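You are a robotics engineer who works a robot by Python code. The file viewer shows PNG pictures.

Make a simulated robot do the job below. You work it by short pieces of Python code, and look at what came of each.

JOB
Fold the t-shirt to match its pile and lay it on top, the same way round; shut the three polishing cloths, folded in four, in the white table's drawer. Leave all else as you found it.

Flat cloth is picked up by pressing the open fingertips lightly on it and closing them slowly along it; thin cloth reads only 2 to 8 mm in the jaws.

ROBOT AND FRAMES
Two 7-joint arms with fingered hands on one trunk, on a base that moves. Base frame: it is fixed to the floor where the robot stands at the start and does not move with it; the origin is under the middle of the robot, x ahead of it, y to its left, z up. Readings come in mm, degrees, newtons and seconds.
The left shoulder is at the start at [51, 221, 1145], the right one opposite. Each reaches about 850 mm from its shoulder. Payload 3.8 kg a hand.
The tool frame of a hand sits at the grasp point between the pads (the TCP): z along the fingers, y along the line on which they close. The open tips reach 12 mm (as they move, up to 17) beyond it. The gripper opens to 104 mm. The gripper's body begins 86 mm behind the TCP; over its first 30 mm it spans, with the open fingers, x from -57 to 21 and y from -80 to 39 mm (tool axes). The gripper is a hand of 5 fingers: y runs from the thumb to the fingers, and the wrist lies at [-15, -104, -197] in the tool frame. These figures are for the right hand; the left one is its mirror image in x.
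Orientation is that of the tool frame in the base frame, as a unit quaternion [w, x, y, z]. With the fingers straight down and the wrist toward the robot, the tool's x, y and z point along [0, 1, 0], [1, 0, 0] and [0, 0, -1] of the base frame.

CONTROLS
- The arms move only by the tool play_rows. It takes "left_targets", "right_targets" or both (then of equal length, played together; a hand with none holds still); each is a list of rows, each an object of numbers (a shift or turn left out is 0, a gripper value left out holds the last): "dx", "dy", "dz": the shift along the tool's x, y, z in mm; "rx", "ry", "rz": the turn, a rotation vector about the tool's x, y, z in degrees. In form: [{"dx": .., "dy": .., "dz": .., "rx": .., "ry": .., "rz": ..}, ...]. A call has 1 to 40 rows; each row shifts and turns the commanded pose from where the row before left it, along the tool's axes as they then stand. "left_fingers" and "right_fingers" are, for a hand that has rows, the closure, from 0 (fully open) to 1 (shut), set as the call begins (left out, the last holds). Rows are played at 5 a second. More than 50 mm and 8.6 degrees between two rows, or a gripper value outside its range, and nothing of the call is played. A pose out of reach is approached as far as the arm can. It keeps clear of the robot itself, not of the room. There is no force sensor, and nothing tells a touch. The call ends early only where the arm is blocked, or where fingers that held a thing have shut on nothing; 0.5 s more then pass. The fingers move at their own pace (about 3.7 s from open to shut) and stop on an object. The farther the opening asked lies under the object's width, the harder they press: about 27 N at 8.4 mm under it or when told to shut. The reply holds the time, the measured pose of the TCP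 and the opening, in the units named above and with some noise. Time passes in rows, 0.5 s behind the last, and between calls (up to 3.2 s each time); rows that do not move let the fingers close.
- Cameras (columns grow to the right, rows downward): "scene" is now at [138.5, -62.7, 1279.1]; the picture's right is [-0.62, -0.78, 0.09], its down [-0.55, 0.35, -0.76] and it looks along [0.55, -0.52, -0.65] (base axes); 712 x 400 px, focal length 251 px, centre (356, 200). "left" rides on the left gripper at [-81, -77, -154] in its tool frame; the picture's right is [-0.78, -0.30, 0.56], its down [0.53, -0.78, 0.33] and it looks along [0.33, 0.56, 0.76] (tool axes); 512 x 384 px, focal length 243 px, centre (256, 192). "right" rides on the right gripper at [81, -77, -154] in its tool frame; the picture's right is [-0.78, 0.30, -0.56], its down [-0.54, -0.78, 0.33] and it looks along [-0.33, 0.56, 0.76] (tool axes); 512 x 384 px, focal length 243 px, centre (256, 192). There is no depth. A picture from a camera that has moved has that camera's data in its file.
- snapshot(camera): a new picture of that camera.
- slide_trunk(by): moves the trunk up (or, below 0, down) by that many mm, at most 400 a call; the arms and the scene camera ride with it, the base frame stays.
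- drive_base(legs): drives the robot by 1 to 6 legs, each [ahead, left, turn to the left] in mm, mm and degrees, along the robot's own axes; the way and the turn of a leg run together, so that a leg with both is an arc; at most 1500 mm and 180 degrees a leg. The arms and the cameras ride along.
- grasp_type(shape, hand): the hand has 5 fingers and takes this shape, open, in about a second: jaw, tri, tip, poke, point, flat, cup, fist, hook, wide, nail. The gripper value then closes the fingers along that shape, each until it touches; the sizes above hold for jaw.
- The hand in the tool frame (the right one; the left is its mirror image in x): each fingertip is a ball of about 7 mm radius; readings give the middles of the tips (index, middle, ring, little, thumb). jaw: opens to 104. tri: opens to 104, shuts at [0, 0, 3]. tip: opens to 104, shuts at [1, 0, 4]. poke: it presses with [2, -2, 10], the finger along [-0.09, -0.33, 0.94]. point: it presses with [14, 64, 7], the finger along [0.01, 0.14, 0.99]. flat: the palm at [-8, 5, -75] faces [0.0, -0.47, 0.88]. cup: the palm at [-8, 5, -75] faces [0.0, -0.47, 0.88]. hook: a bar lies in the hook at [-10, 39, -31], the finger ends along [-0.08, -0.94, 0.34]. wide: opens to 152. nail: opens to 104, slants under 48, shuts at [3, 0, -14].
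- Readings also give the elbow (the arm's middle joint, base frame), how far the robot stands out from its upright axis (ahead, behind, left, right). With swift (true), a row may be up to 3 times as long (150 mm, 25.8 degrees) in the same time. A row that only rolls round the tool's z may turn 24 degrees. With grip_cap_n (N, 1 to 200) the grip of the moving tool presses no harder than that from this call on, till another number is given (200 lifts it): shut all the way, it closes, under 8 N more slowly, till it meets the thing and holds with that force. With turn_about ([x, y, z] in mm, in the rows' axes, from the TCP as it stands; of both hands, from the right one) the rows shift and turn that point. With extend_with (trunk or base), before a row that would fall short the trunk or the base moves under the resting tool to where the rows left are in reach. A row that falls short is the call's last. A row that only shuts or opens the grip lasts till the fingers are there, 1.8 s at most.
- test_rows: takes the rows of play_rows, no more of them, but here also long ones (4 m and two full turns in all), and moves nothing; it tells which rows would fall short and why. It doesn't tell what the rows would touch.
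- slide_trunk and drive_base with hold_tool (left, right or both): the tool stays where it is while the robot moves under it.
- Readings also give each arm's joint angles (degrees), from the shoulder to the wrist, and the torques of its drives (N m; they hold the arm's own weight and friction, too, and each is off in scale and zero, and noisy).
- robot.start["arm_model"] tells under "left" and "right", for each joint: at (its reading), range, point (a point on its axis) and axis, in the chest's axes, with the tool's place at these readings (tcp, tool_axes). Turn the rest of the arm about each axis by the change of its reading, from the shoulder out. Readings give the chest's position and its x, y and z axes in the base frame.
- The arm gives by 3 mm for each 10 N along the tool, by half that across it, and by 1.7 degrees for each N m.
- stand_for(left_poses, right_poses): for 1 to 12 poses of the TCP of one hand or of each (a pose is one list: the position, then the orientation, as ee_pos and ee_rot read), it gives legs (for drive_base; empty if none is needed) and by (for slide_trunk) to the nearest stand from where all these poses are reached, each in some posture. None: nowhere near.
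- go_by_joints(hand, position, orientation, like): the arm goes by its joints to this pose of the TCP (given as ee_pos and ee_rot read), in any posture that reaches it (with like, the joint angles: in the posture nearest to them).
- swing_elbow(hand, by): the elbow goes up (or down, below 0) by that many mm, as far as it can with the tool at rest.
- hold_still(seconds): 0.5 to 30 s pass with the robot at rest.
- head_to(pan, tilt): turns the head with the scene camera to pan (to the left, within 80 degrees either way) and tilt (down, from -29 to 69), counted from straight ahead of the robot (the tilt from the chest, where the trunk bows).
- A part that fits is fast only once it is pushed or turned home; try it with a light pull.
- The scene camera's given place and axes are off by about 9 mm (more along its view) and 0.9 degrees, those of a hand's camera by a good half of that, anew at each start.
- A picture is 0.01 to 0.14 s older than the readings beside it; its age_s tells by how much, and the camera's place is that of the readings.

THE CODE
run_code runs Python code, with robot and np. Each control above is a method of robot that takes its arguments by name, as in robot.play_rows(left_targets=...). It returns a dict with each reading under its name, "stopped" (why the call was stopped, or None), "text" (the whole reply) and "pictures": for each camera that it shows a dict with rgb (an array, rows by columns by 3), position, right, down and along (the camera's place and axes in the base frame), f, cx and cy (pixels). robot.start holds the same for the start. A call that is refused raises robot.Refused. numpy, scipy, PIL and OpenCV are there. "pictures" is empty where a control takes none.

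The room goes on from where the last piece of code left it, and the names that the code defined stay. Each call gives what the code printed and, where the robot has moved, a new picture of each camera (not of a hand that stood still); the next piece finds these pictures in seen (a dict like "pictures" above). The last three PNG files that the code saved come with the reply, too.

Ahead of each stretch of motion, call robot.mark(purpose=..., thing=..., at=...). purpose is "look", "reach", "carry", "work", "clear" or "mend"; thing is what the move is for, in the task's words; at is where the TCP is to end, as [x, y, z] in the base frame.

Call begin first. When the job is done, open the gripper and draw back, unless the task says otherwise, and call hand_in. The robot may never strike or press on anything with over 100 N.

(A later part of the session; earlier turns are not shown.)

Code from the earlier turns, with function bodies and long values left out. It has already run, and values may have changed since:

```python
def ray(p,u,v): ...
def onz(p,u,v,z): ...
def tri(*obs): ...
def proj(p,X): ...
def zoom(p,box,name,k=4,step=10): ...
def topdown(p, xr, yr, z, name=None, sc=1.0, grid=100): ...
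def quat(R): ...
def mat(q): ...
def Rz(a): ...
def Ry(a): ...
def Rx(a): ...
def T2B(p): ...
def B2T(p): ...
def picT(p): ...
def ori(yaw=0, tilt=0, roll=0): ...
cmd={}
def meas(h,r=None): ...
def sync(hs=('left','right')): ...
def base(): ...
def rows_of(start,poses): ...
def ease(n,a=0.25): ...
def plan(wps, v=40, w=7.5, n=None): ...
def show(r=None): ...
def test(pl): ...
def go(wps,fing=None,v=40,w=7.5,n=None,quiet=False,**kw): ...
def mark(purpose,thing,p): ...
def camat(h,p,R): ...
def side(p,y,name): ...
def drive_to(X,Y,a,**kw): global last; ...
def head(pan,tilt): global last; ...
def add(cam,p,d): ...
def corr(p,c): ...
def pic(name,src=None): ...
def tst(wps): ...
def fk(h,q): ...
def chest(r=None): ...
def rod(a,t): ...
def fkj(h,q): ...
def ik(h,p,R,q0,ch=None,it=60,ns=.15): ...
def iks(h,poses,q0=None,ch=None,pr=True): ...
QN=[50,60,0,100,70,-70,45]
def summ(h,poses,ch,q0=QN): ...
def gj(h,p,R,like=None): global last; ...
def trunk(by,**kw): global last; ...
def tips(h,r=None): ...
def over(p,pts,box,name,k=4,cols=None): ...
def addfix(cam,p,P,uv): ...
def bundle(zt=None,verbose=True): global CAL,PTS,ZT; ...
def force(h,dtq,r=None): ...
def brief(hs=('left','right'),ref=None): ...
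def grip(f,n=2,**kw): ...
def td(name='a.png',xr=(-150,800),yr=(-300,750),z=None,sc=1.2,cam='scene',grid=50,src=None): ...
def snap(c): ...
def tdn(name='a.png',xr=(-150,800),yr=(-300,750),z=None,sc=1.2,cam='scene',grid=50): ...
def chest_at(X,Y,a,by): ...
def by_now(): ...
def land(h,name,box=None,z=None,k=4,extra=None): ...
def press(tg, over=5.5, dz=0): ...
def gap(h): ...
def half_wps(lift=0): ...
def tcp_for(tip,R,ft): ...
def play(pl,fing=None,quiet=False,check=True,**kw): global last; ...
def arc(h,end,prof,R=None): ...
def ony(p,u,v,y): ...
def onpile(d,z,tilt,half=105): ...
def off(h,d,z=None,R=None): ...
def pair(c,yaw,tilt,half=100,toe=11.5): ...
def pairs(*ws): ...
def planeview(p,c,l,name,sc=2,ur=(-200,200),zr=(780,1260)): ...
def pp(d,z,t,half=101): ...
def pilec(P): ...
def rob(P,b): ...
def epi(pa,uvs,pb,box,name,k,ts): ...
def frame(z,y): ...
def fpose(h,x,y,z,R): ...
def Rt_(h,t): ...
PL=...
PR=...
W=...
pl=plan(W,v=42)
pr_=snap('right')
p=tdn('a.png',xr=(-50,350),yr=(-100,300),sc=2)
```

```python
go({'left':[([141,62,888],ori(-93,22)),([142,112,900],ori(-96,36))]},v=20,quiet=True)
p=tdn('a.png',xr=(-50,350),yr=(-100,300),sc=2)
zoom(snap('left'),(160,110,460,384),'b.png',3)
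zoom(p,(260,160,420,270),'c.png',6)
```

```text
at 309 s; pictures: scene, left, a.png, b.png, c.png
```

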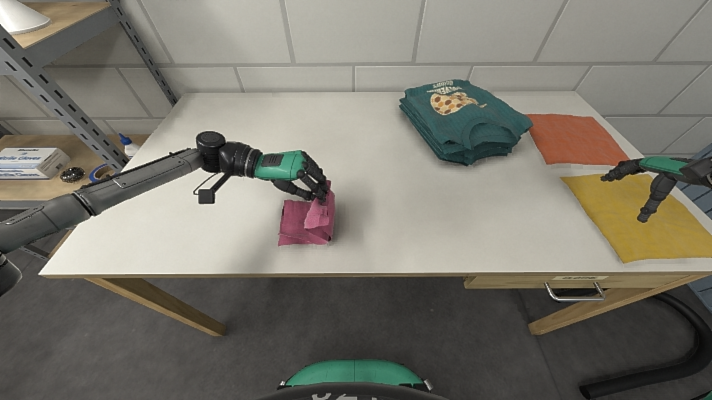

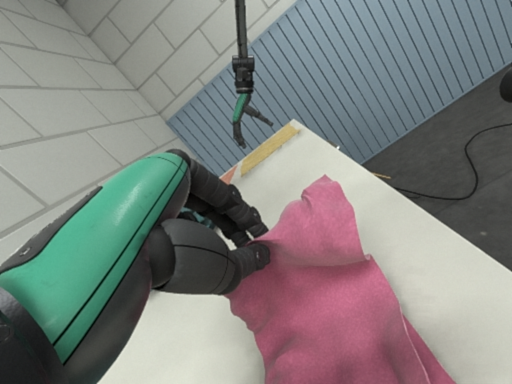

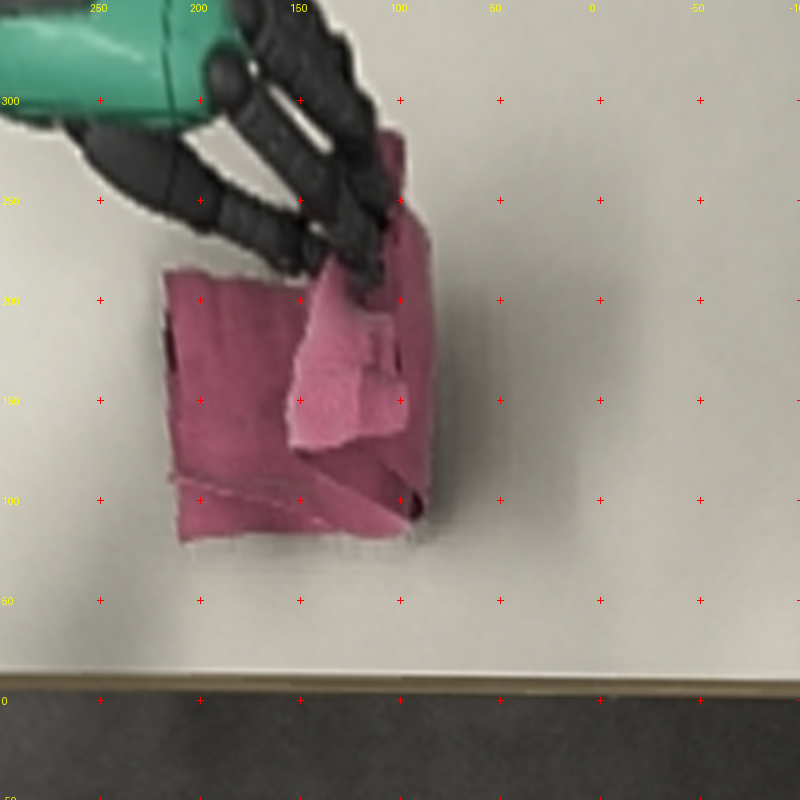

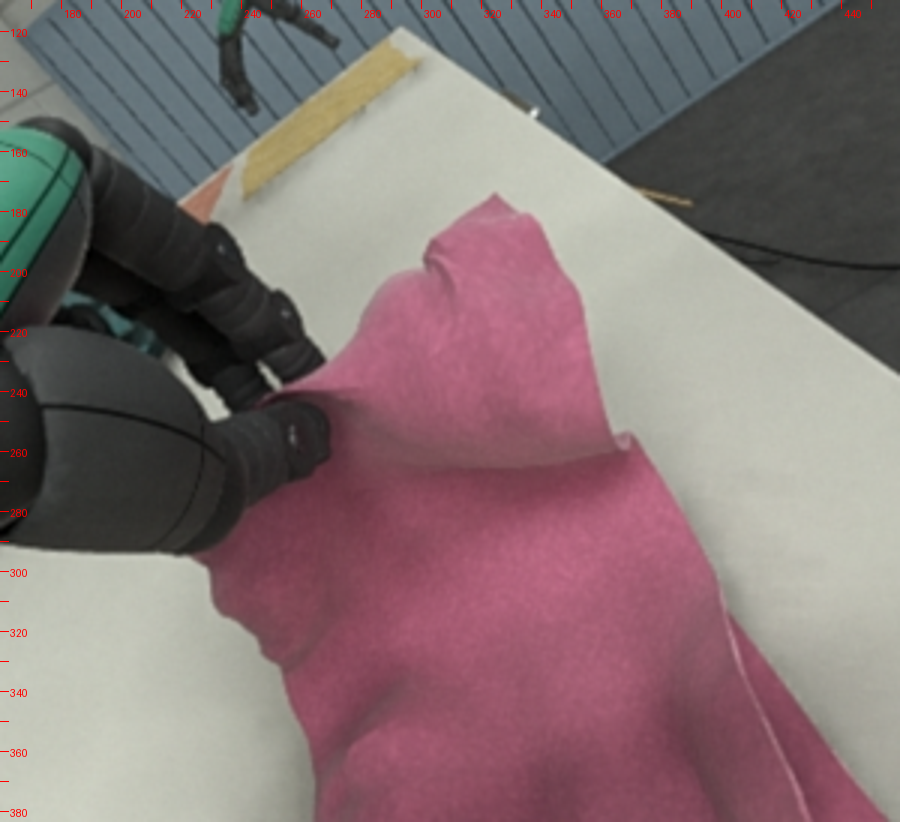

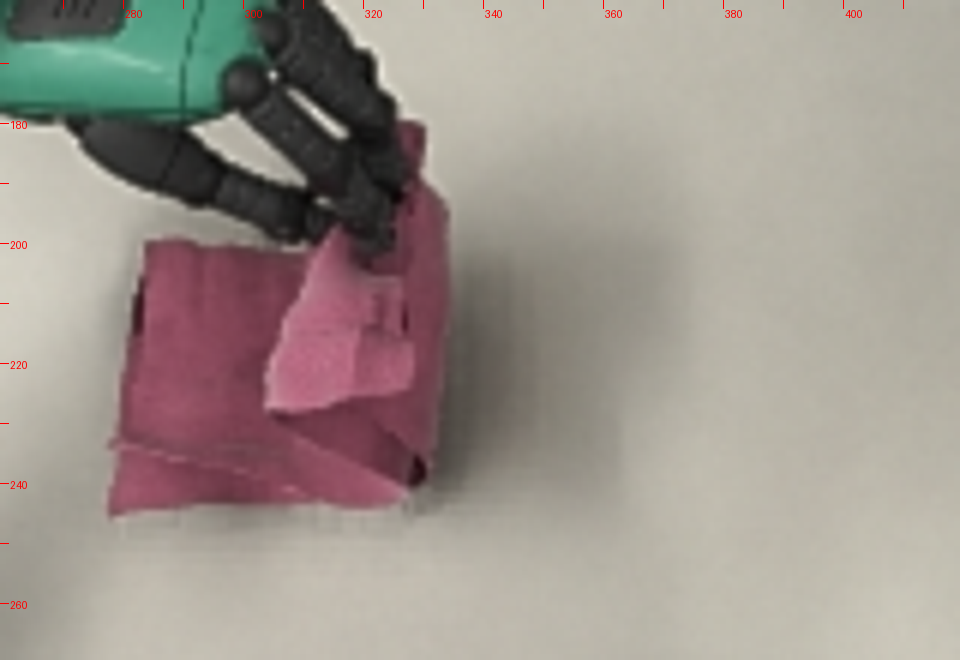

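```python
go({'left':[([143,155,882],ori(-96,46)),([143,183,850],ori(-95,54))]},v=18,quiet=True)
brief(['left'])
p=tdn('a.png',xr=(-50,350),yr=(-50,350),sc=2)
zoom(snap('left'),(160,110,460,384),'b.png',3)
zoom(p,(240,160,400,270),'c.png',6)
```

```text
l [143.1 183.2 851.1] err [0.1 0.2 1.1] w 0.0 tq [13.12, 3.36, 6.23, 3.93, 1.02, -0.6, -0.18] tipz [5.1, 4.8, 0.6, -12.5, 2.9]
at 310 s; pictures: scene, left, a.png, b.png, c.png
```

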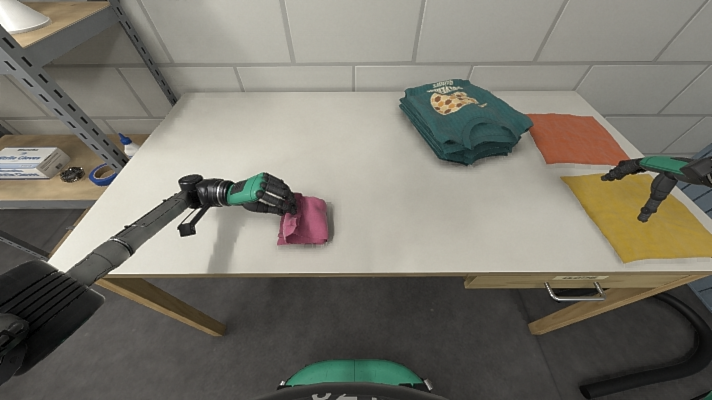

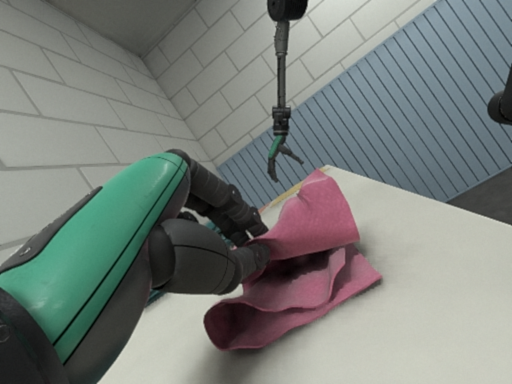

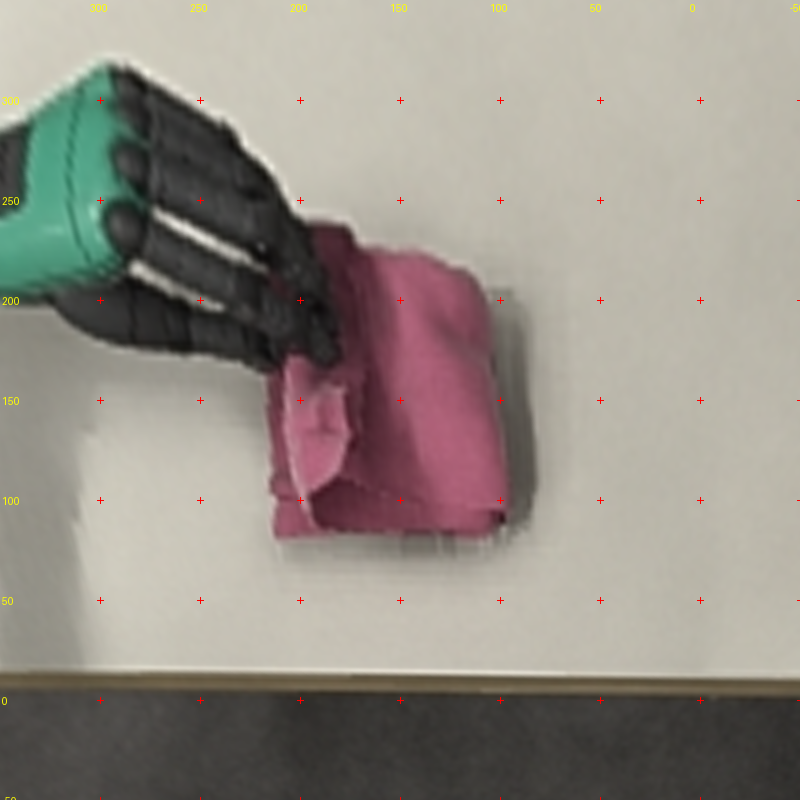

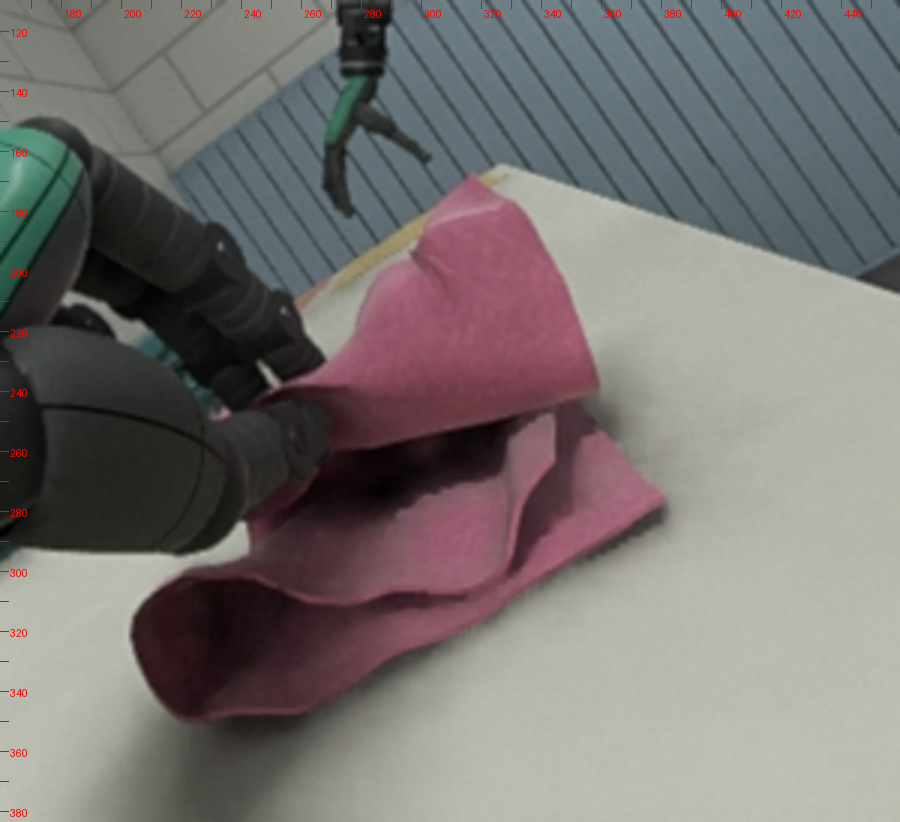

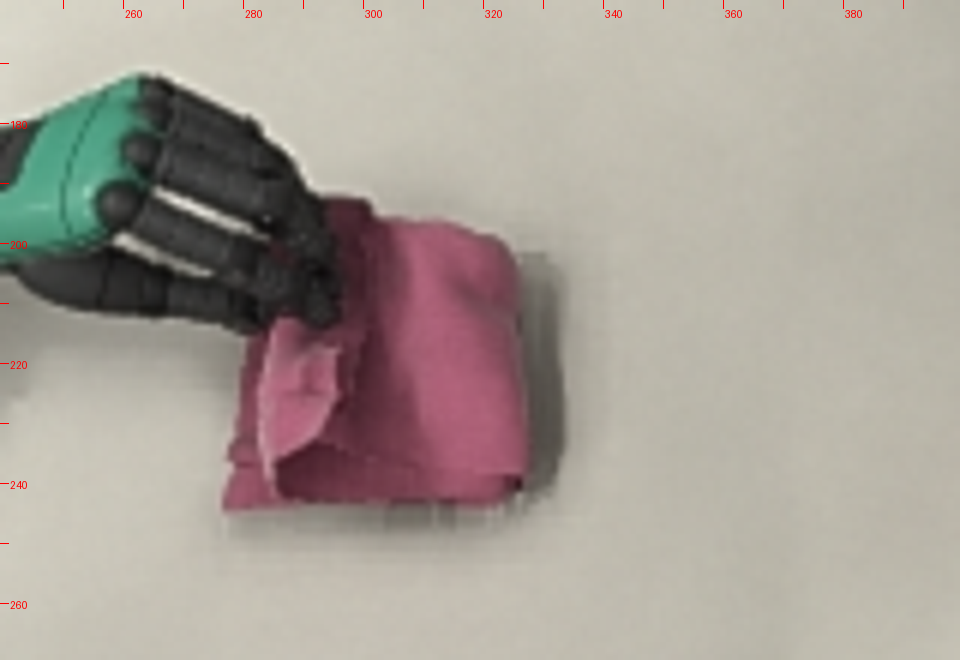

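```python
mark('clear','pink polishing cloth',[143,262,866])
go({'left':[([143,184,851],ori(-95,54))]},n=3,fing={'left':0.7},quiet=True)
go({'left':[([143,222,852],ori(-94,50)),([143,262,866],ori(-92,44))]},v=16,quiet=True)
brief(['left'])
p=tdn('a.png',xr=(-50,350),yr=(-50,350),sc=2)
zoom(snap('left'),(160,110,460,384),'b.png',3)
zoom(p,(240,160,400,270),'c.png',6)
```

```text
l [144.  261.5 867.3] err [ 1.  -0.5  1.3] w 32.0 tq [12.93, 4.94, 7.33, 2.85, 1.13, -0.43, -0.09] tipz [3.8, 3.4, 0.0, -11.9, 3.6]
at 314 s; pictures: scene, left, a.png, b.png, c.png
```

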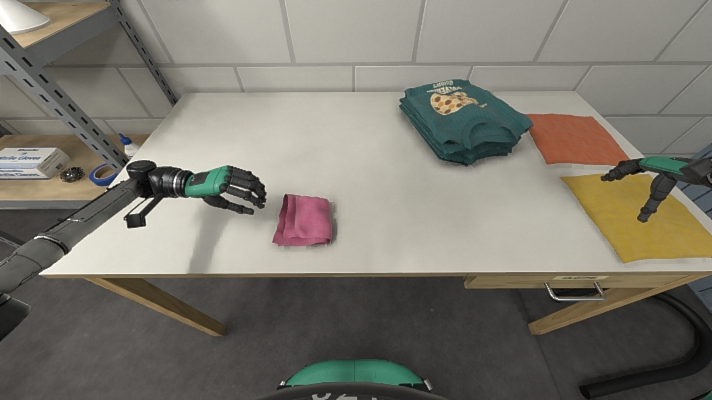

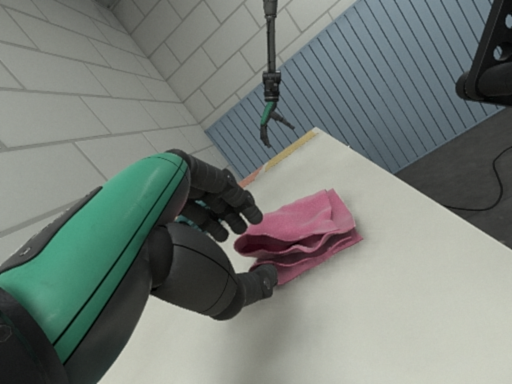

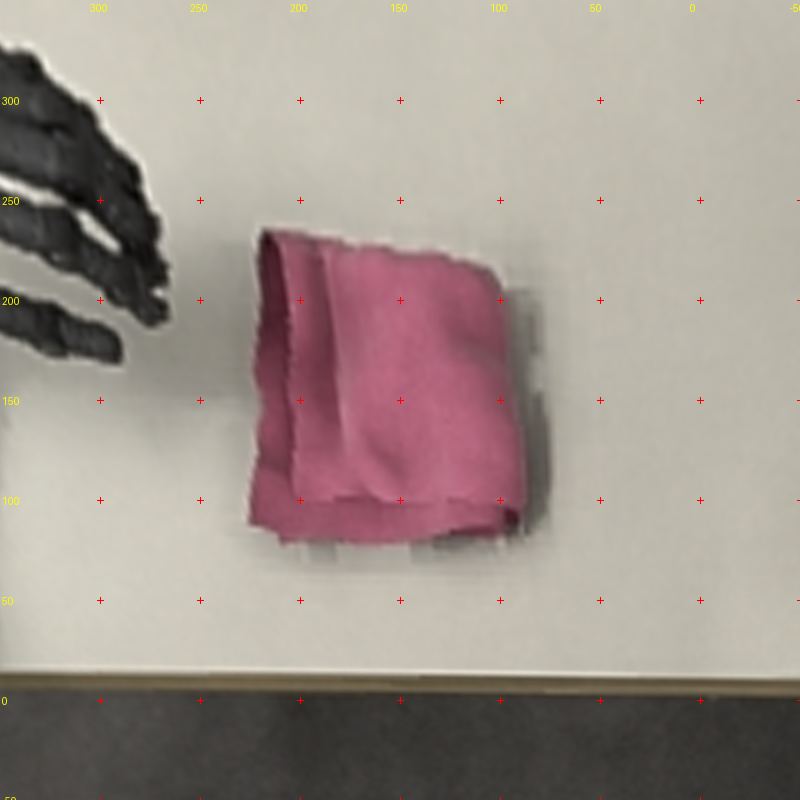

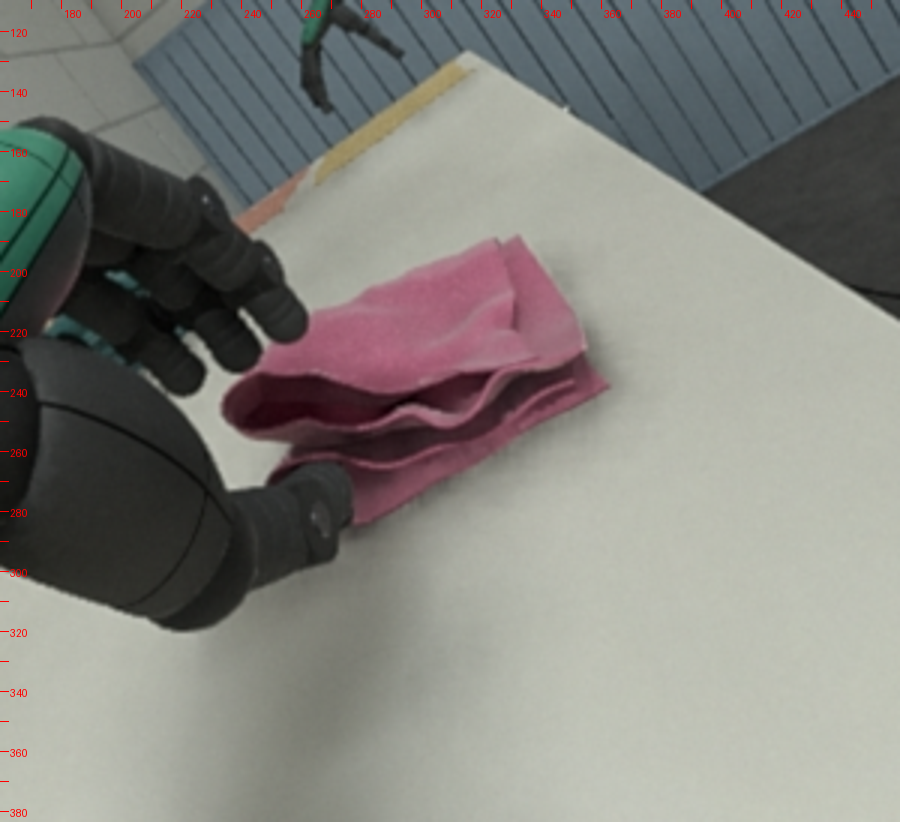

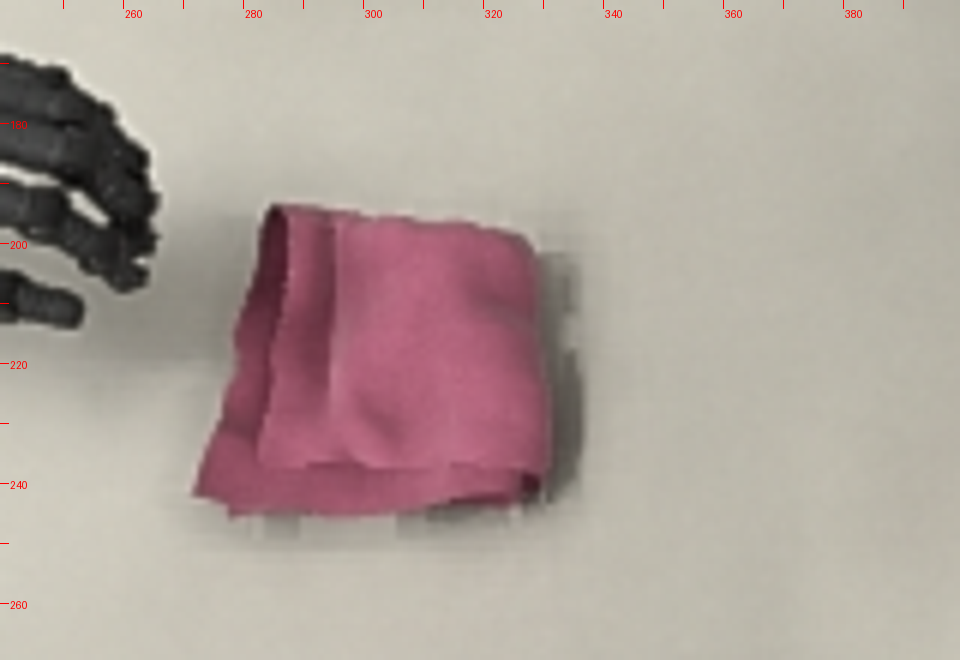

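```python
show()
print({h:cmd[h][0].round(1) for h in cmd})
PR=[([160,-585,830],ori(0,0)),([160,-585,808],ori(0,0)),([160,-400,808],ori(0,0)),([160,-200,808],ori(0,0)),([155,-10,808],ori(0,0)),([230,-190,850],ori(12,0))]
_=iks('right',[(np.array(p,float),R) for p,R in PR])
pl=plan({'right':PR});print(len(pl['right']));test(pl)
_=iks('right',[(np.array(p,float),R) for p,R in [([160,-575,885],ori(0,0))]+PR],q0=np.array([0,50,-40,80,0,-40,60.]))
print(QN)
```

```text
t 313.6 stopped None base [-317.7   45.2    0. ] chest [-327.3   43.3 1219.9] bow 4.2 [-291.0, 165.0] out [550.0, 370.0, 480.0, 680.0]
left [144.  261.5 867.3] err [ 1.  -0.5  1.3] 0.5deg w 32.0 q [39.5, 45.4, -44.0, 57.6, 140.1, -87.4, -107.0] tq [12.93, 4.94, 7.33, 2.85, 1.13, -0.43, -0.09] elb [-142.9  457.3 1050.1]
right [ 160.2 -575.3  882.8] err [ 0.2 -0.3 -2.2] 0.3deg w 98.9 q [-51.7, 126.9, -14.9, 65.7, 39.3, 28.0, 91.8] tq [11.7, 7.95, 2.2, -5.13, 0.33, -0.08, -0.04] elb [-131.7 -417.1 1287.9]
{'left': array([143., 262., 866.]), 'right': array([ 160., -575.,  885.])}
r [ 160. -585.  830.] q [-66. 121.   3.  56.  31.  28.  94.] err 26 margin 0 elb [-135. -427. 1241.] wr [  63. -600. 1042.]
r [ 160. -585.  808.] q [-66. 123.   3.  54.  40.  29.  88.] err 84 margin 0 elb [-128. -423. 1243.] wr [  76. -600. 1055.]
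r [ 160. -400.  808.] q [-57. 116.  12.  94.  32.  -9.  84.] err 0 margin 9 elb [-156. -437. 1256.] wr [  55. -415. 1005.]
r [ 160. -200.  808.] q [-66. 136.  26. 110.  23. -35. 113.] err 5 margin 0 elb [ -74. -372. 1266.] wr [  57. -215. 1008.]
r [155. -10. 808.] q [-66. 147.  44. 109.  36. -54. 118.] err 158 margin 0 elb [ -40. -320. 1284.] wr [  88.  -91. 1084.]
r [ 230. -190.  850.] q [-65. 138.  32.  97.  48. -21.  78.] err 0 margin 1 elb [ -67. -362. 1273.] wr [ 131. -226. 1047.]
29
['right hand would fall short: row 4, 5, 18, 19, 20, 21 (row 4: joint 1 at its end (1 is at the shoulder); short by 13.0 mm and 0.0 degrees; another posture of the arm reaches the last pose; with extend_with the robot looks for a place from which the rows are in reach)']
r [ 160. -575.  885.] q [ 28.  79. -34.  66. 101. -42. -27.] err 0 margin 63 elb [-237. -461. 1161.] wr [  55. -590. 1082.]
r [ 160. -585.  830.] q [ 25.  69. -27.  55.  97. -43. -35.] err 0 margin 53 elb [-221. -445. 1117.] wr [  55. -600. 1027.]
r [ 160. -585.  808.] q [ 24.  64. -21.  52.  92. -44. -38.] err 0 margin 50 elb [-214. -434. 1096.] wr [  55. -600. 1005.]
r [ 160. -400.  808.] q [ 12.  73. -30.  94.  58. -35.  21.] err 0 margin 50 elb [-249. -453. 1125.] wr [  55. -415. 1005.]
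r [ 160. -200.  808.] q [ 20.  53. -38. 110.  25. -59.  46.] err 0 margin 34 elb [-215. -400. 1040.] wr [  55. -215. 1005.]
r [155. -10. 808.] q [ 30.  26. -54. 104.   6. -77.  56.] err 0 margin 38 elb [-152. -283.  980.] wr [  50.  -25. 1005.]
r [ 230. -190.  850.] q [ 37.  49. -44.  97.  42. -57.  25.] err 0 margin 47 elb [-157. -385. 1056.] wr [ 131. -226. 1047.]
[50, 60, 0, 100, 70, -70, 45]
at 314 s; pictures: scene
```

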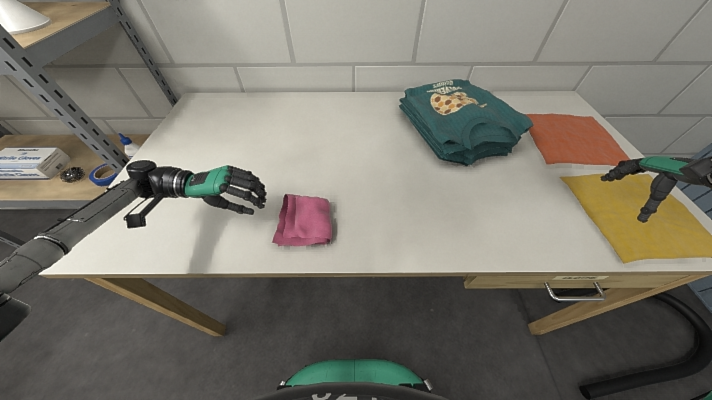

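```python
mark('reach','yellow polishing cloth',[160,-582,812])
last=robot.swing_elbow(hand='right',by=-130);print(last['stopped'],last['right_joint angles'],last['right_elbow'])
cmd['right']=(meas('right')[0],ori(0,0))
brief(['right'])
pl=plan({'right':[([160,-582,830],ori(1,0)),([160,-582,808],ori(1,0)),([158,-300,808],ori(0,0)),([156,-42,808],ori(-0.6,0))]});test(pl)
```

```text
None [-59.7, 101.2, 31.3, 66.0, -45.2, 29.5, 141.6] [354.0, -567.1, 1223.0]
r [ 160.2 -575.4  882.7] err [0. 0. 0.] w 98.9 tq [10.31, 6.25, 6.19, -1.8, 0.12, -0.56, 0.02] tipz [3.6, 4.3, 0.5, -19.4, 1.7] 
['right hand would fall short: row 4, 18, 19, 20, 21 (row 4: joint 1 at its end (1 is at the shoulder); short by 25.0 mm and 0.0 degrees; another posture of the arm reaches the last pose; with extend_with the robot looks for a place from which the rows are in reach)']
at 316 s; pictures: scene
```

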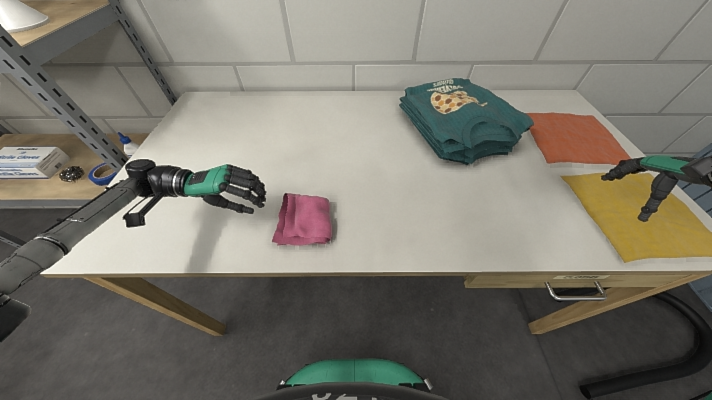

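```python
q0=np.array(last['right_joint angles']);q1=iks('right',[(np.array([160,-582,880.]),ori(1,0))],q0=np.array([26,72,-29,59,98,-42,-32.]))[0][0]
```

```text
r [ 160. -582.  880.] q [ 22.  75. -22.  63.  97. -47. -30.] err 0 margin 61 elb [-235. -457. 1139.] wr [  56. -599. 1077.]
at 316 s; pictures: none, as the robot has not moved
```

```python
c,C=chest()
for qq in (q1,np.array([22,75,-22,63,97-180,47,-30+180.])):
  for s in np.linspace(0,1,9):
    q=q0+(qq-q0)*s;P,S,pts=fk('right',q);print((c+C@P).round(),'z',(C@S)[:,2].round(2),'elb',(c+C@pts[3]).round(),'wr',(c+C@pts[5]).round())
  print()
```

```text
[ 160. -575.  883.] z [ 0.  0. -1.] elb [-212. -461. 1224.] wr [  55. -590. 1081.]
[ 191. -613.  934.] z [ 0.3 -0.1 -1. ] elb [-230. -465. 1224.] wr [  37. -610. 1097.]
[ 199. -664.  975.] z [ 0.4 -0.2 -0.9] elb [-245. -468. 1219.] wr [  21. -625. 1105.]
[ 187. -715.  996.] z [ 0.4 -0.4 -0.8] elb [-257. -470. 1209.] wr [   8. -635. 1105.]
[ 161. -750.  988.] z [ 0.3 -0.5 -0.8] elb [-264. -470. 1196.] wr [   2. -639. 1100.]
[ 138. -755.  957.] z [ 0.2 -0.5 -0.9] elb [-265. -469. 1181.] wr [   3. -637. 1092.]
[ 128. -726.  917.] z [ 0.1 -0.3 -0.9] elb [-261. -466. 1165.] wr [  13. -630. 1084.]
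[ 136. -664.  886.] z [ 0.  -0.2 -1. ] elb [-250. -462. 1151.] wr [  31. -617. 1078.]
[ 160. -582.  880.] z [ 0.  0. -1.] elb [-235. -457. 1139.] wr [  56. -599. 1077.]

[ 160. -575.  883.] z [ 0.  0. -1.] elb [-212. -461. 1224.] wr [  55. -590. 1081.]
[ 144. -604.  900.] z [ 0. -0. -1.] elb [-229. -465. 1224.] wr [  38. -610. 1097.]
[ 129. -624.  909.] z [ 0. -0. -1.] elb [-245. -468. 1219.] wr [  22. -625. 1105.]
[ 116. -636.  910.] z [ 0. -0. -1.] elb [-256. -470. 1210.] wr [   9. -635. 1106.]
[ 110. -639.  905.] z [ 0. -0. -1.] elb [-263. -470. 1197.] wr [   3. -639. 1102.]
[ 110. -634.  897.] z [ 0. -0. -1.] elb [-265. -469. 1182.] wr [   4. -637. 1094.]
[ 119. -622.  889.] z [ 0. -0. -1.] elb [-261. -466. 1166.] wr [  13. -630. 1086.]
[ 135. -604.  883.] z [-0.  0. -1.] elb [-251. -462. 1152.] wr [  31. -617. 1081.]
[ 159. -582.  883.] z [-0.  0. -1.] elb [-235. -457. 1141.] wr [  55. -600. 1080.]
at 316 s; pictures: none, as the robot has not moved
```

```python
mark('reach','yellow polishing cloth',[160,-582,812])
gj('right',[160,-582,875],ori(1,0),like=q1);show()
pl=plan({'right':[([160,-582,830],ori(1,0)),([160,-582,808],ori(1,0)),([158,-300,808],ori(0,0)),([156,-42,808],ori(-0.6,0))]});test(pl)
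land('right','b.png',box=(100,100,400,384),k=3)
```

```text
t 319.9 stopped None base [-317.7   45.2    0. ] chest [-327.5   42.9 1219.5] bow 4.2 [-291.0, 165.0] out [550.0, 370.0, 480.0, 690.0]
left [143.9 261.3 867.4] err [ 0.9 -0.7  1.4] 0.4deg w 32.0 q [39.5, 45.3, -43.9, 57.6, 140.1, -87.5, -107.0] tq [13.3, 5.59, 6.6, 3.84, 1.31, -0.29, -0.05] elb [-142.8  457.5 1049.9]
right [ 160.4 -581.7  875.2] err [0.4 0.3 0.2] 0.3deg w 98.9 q [21.2, 72.4, -19.1, 61.9, 94.0, -47.8, -31.1] tq [9.99, 14.14, 7.21, 1.77, 0.31, 0.54, -0.05] elb [-232.6 -453.8 1132.1]
['every row is in reach']
at 320 s; pictures: scene, right, b.png
```

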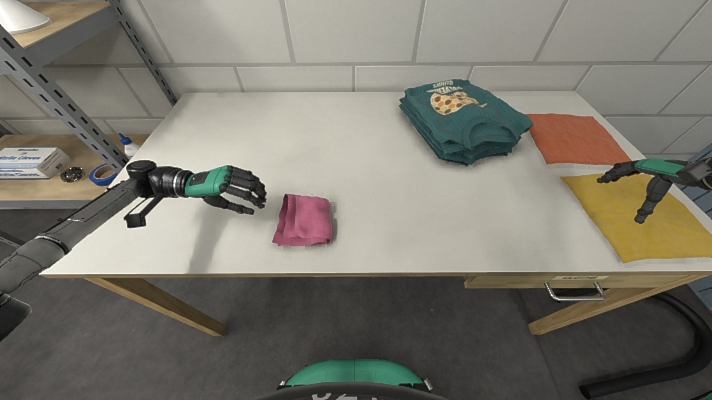

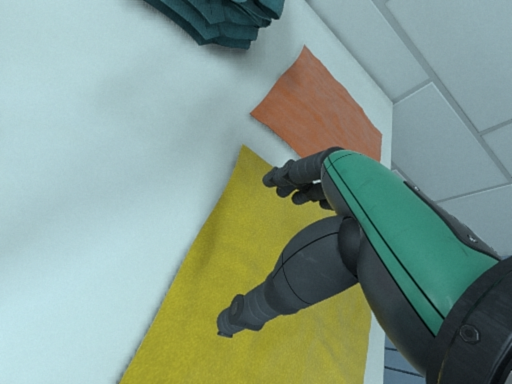

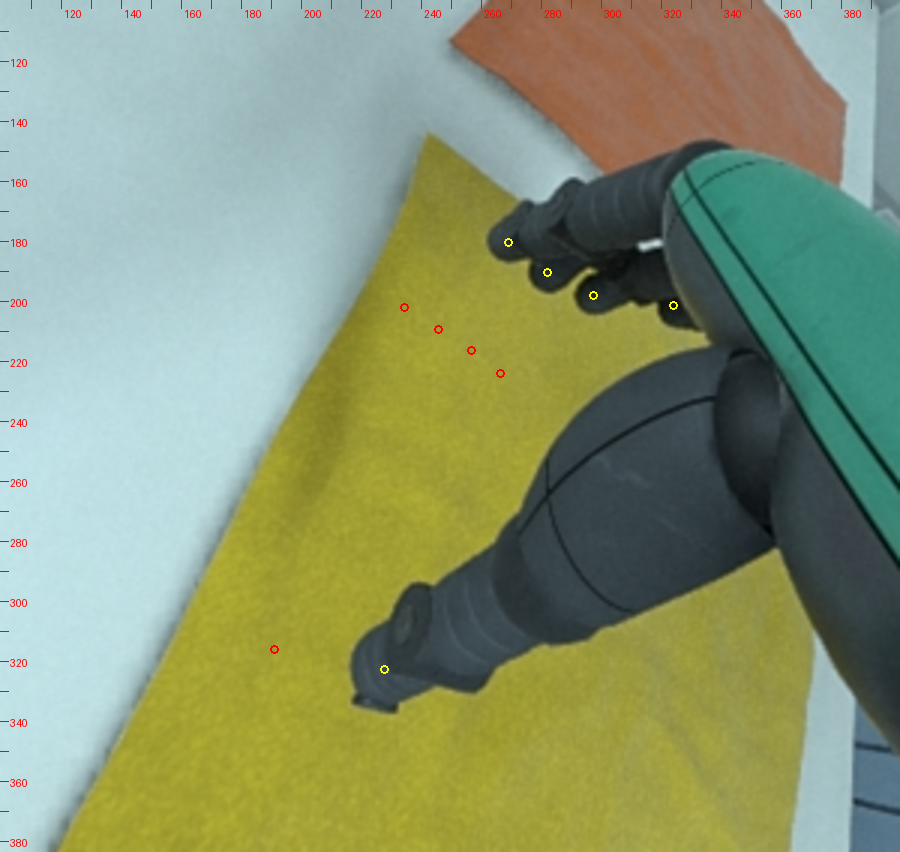

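```python
sync(['left'])
press({'right':(160,-582,ori(1,1.2))},over=5.5,dz=0)
z=cmd['right'][0][2];print(z)
mark('carry','yellow polishing cloth',[156,-42,z])
W={'right':[([159,-470,z],ori(0.7,1.2))],'left':[([165,262,895],ori(-75,34))]}
go(W,v=25,quiet=True);brief(['right'])
p=tdn('a.png',xr=(-50,400),yr=(-900,300),sc=1)
```

```text
pressed by {'right': np.float64(6.5)} {'right': np.float64(816.5)}
809.8
r [ 160.7 -471.6  816.2] err [ 1.7 -1.6  6.4] w 97.9 tq [3.97, 9.55, 3.49, 2.3, 0.34, -0.17, -0.01] tipz [3.6, 4.0, 0.5, -19.4, 2.1]
at 324 s; pictures: scene, right, left, a.png
```

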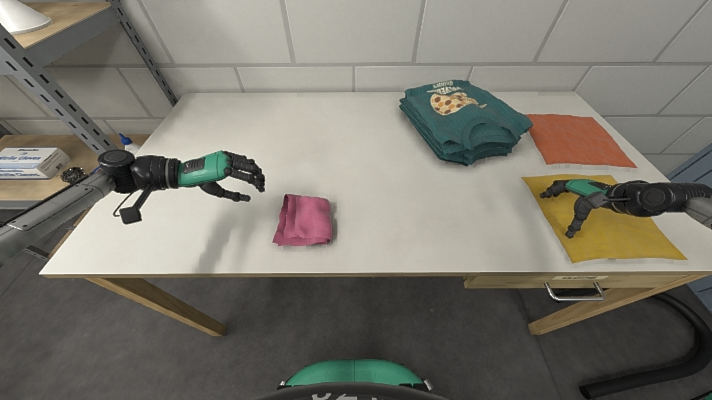

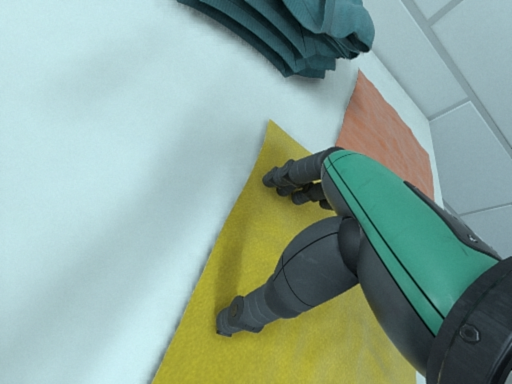

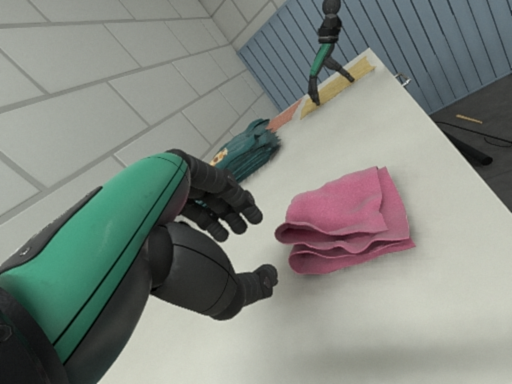

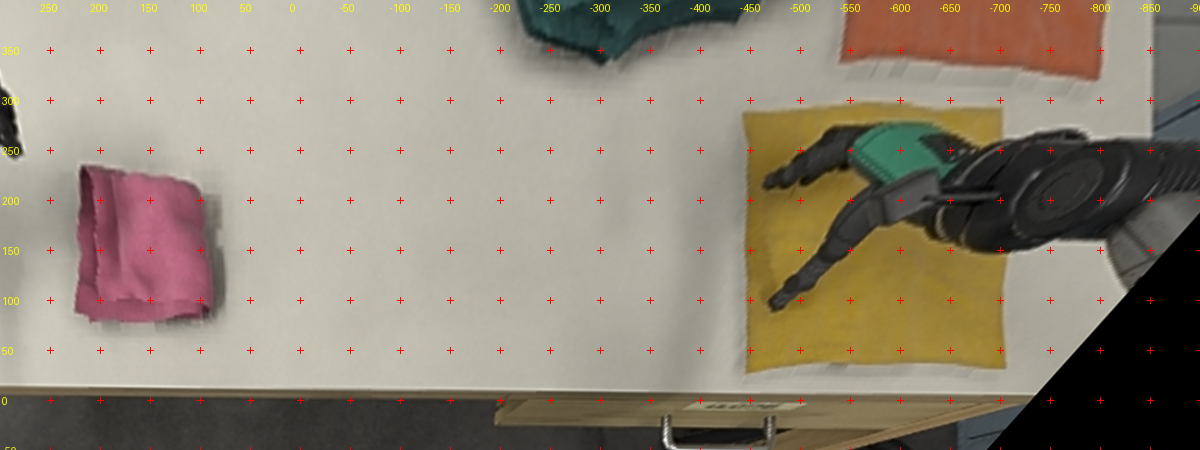

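```python
W={'right':[([157,-42,z],ori(0,1.2))],'left':[([225,232,925],ori(-12,3))]}
go(W,v=36,quiet=True);brief(['right'])
mark('clear','yellow polishing cloth',[175,-45,880])
go({'right':[([158,-43,835],ori(0,1.2)),([185,-48,880],ori(6,0))]},v=22,fing={},quiet=True)
p=tdn('a.png',xr=(-50,400),yr=(-500,300),sc=1.5)
```

```text
r [157.3 -42.9 813.1] err [ 0.3 -0.9  3.3] w 93.8 tq [9.44, 0.08, 3.09, 5.14, -0.11, 0.43, -0.04] tipz [3.6, 4.0, 0.5, -19.4, 1.5]
at 329 s; pictures: scene, right, left, a.png
```

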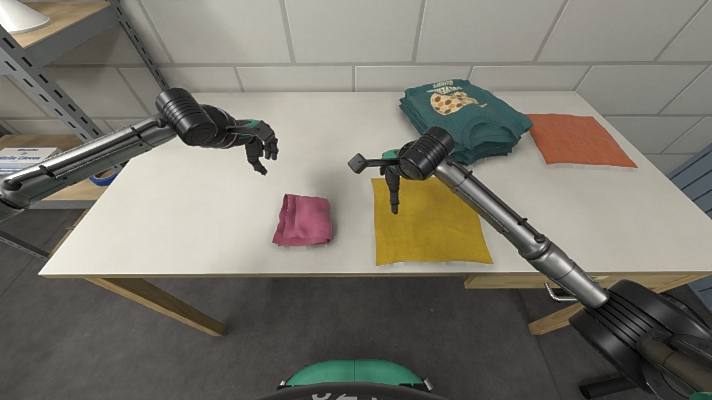

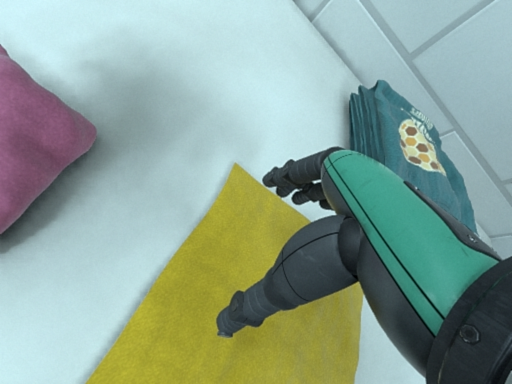

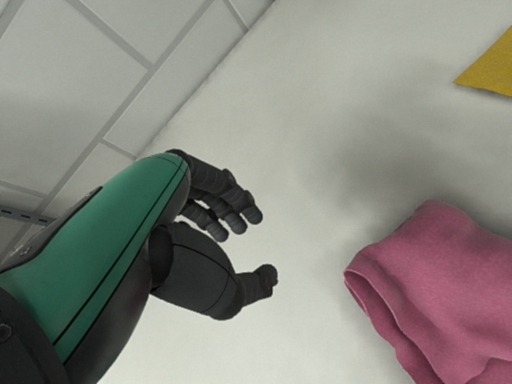

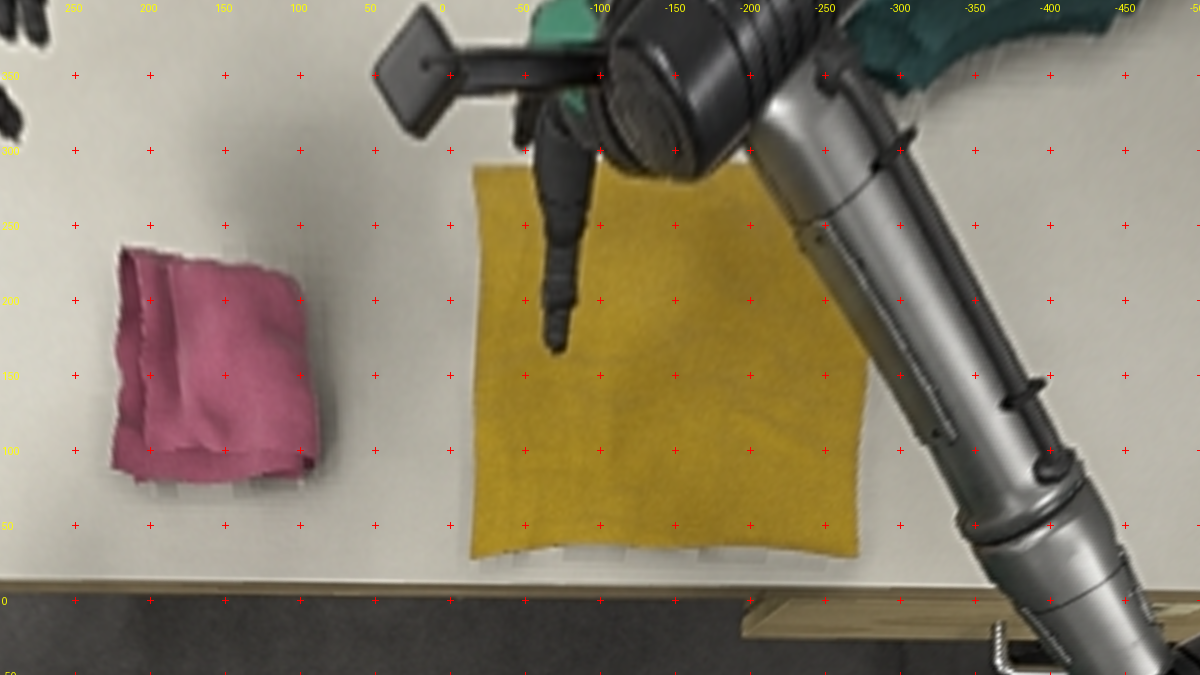

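```python
mark('reach','yellow polishing cloth',[140,-236,880])
drive_to(-362,-143,0)
p=tdn('a.png',xr=(-50,400),yr=(-500,300),sc=1.5)
pr_=snap('right');topdown(pr_,(0,400),(-400,50),ZT+3,'b.png',2,50)
pl_=snap('left');topdown(pl_,(0,400),(-400,50),ZT+3,'c.png',2,50)
```

```text
t 331.0 stopped None base [-364.3 -144.3   -0.3] chest [-371.  -140.6 1219.6] bow 4.3 [-291.0, 165.0] out [610.0, 340.0, 530.0, 410.0]
left [181.1  47.9 924.5] err [0. 0. 0.] 0.0deg w 32.0 q [58.4, 56.2, -63.8, 107.6, 45.3, -59.0, 41.5] tq [12.52, 2.18, 10.02, 2.44, -0.36, 0.77, -0.22] elb [-174.1  305.  1119.1]
right [ 140.6 -233.1  880.7] err [0. 0. 0.] 0.0deg w 102.0 q [32.4, 28.2, -41.6, 109.1, 17.1, -80.9, 40.4] tq [12.92, 0.79, 5.09, 5.62, -0.67, 0.44, -0.03] elb [-187.5 -484.8  991.7]
at 331 s; pictures: scene, right, left, a.png, b.png, c.png
```

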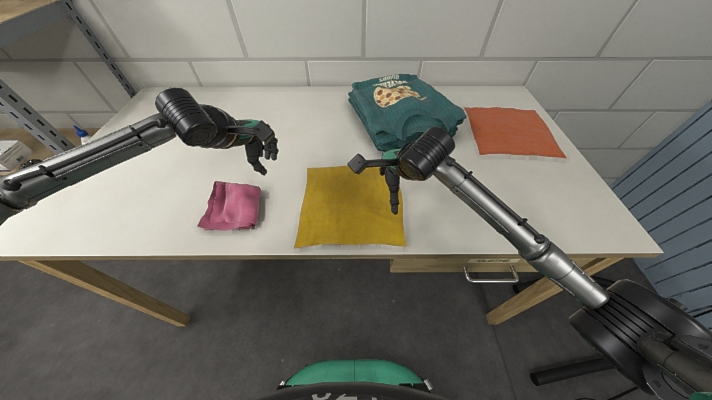

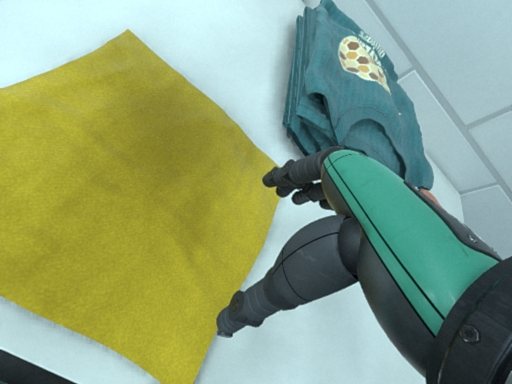

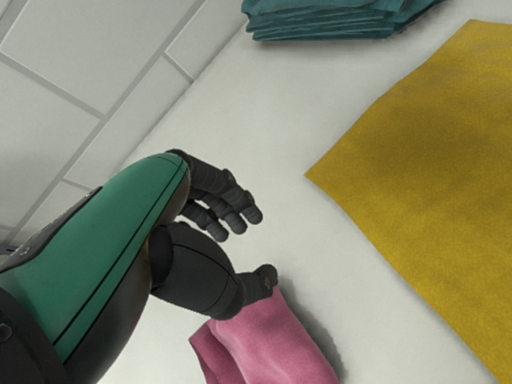

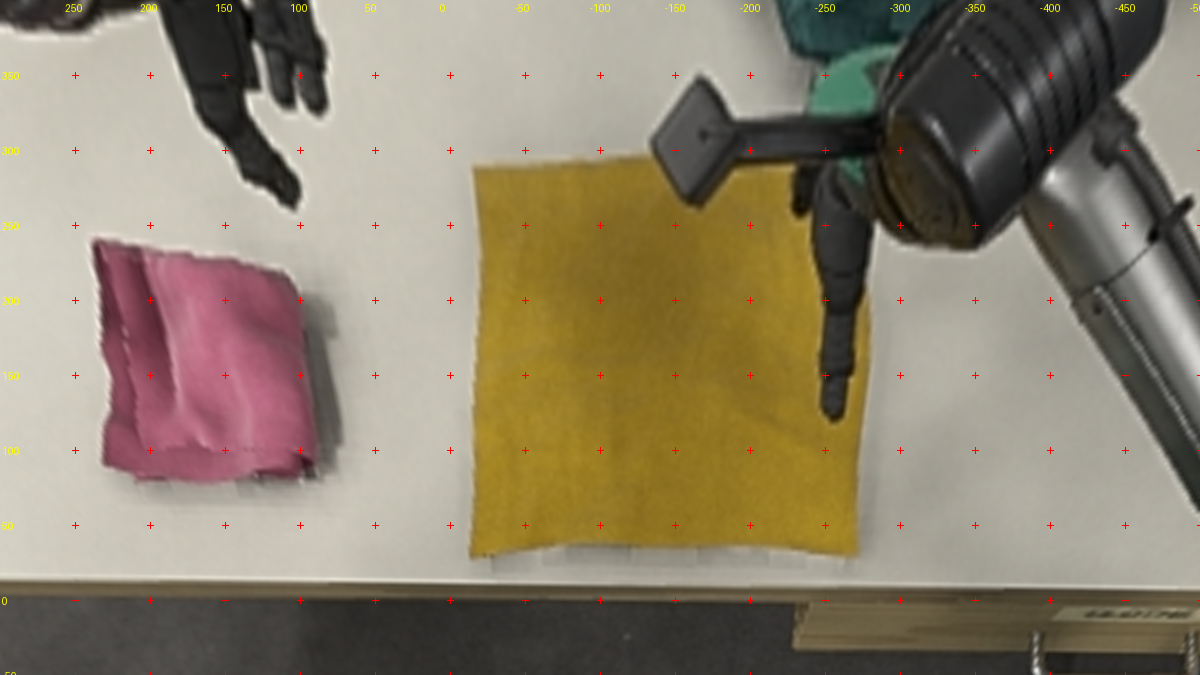

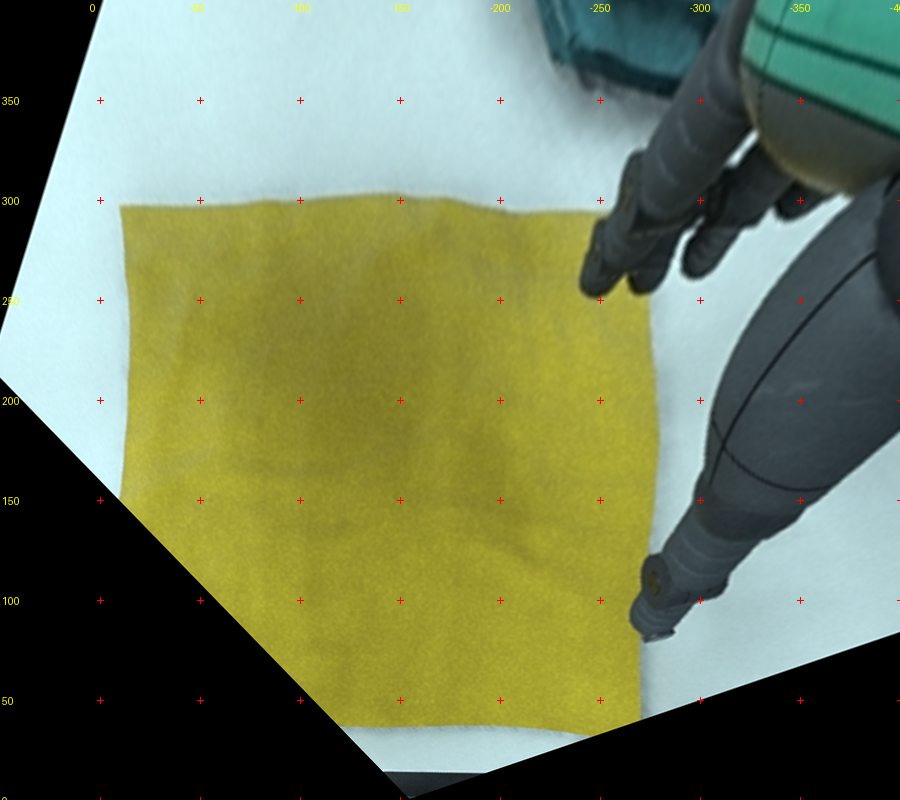

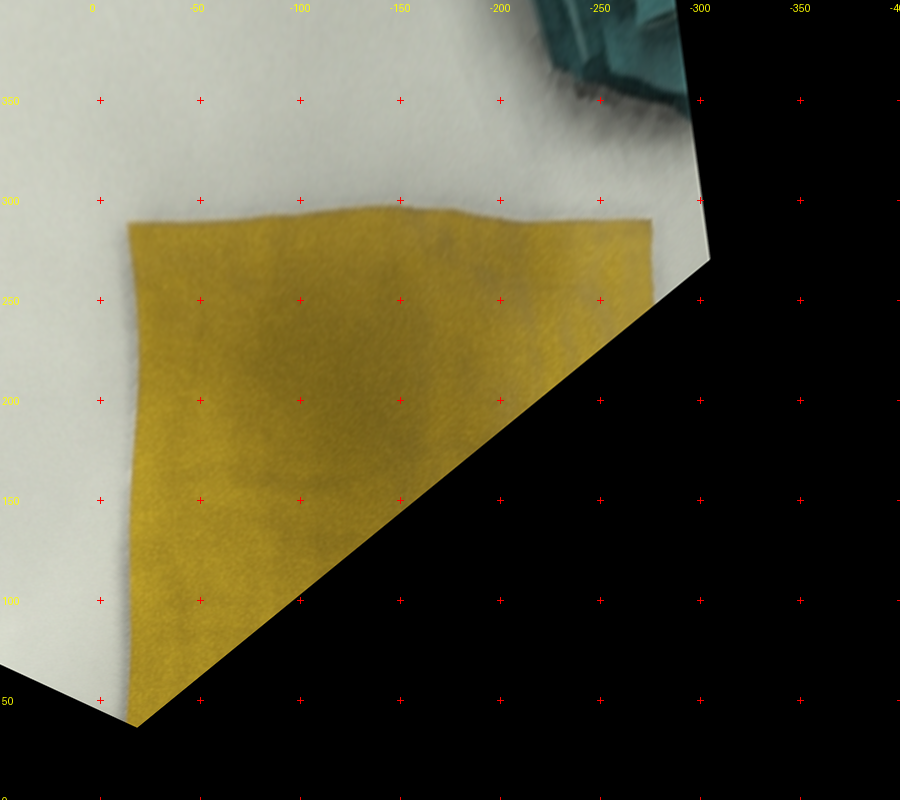

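```python
mark('reach','yellow polishing cloth',[264,-247,812])
W={'left':[([235,-15,895],ori(-12,1)),([260,-43,845],ori(-12,0))],'right':[([225,-243,875],ori(10,0)),([262,-247,848],ori(12,0))]}
go(W,v=22,n=12,fing={'left':0.71,'right':0.71})
land('left','b.png');land('right','c.png')
p=snap('scene');zoom(p,(280,100,480,220),'a.png',5)
```

```text
t 334.6 stopped None base [-364.6 -144.9   -0.3] chest [-371.9 -143.6 1219.6] bow 4.2 [-291.0, 165.0] out [690.0, 340.0, 410.0, 370.0]
left [259.4 -44.7 846.6] err [-0.6 -1.7  1.6] 0.4deg w 30.9 q [60.9, 28.3, -68.3, 75.1, 39.1, -55.3, 37.4] tq [16.6, -0.03, 7.94, 3.46, -0.44, 0.47, -0.12] elb [ -99.6  191.  1078. ]
right [ 261.4 -248.7  847.6] err [-0.6 -1.7 -0.4] 0.3deg w 30.3 q [46.2, 18.5, -41.2, 74.1, 26.0, -63.5, 21.3] tq [17.29, 0.18, 5.06, 6.16, -0.24, 0.61, -0.07] elb [-126.9 -439.5 1021.9]
at 335 s; pictures: scene, right, left, b.png, c.png, a.png
```

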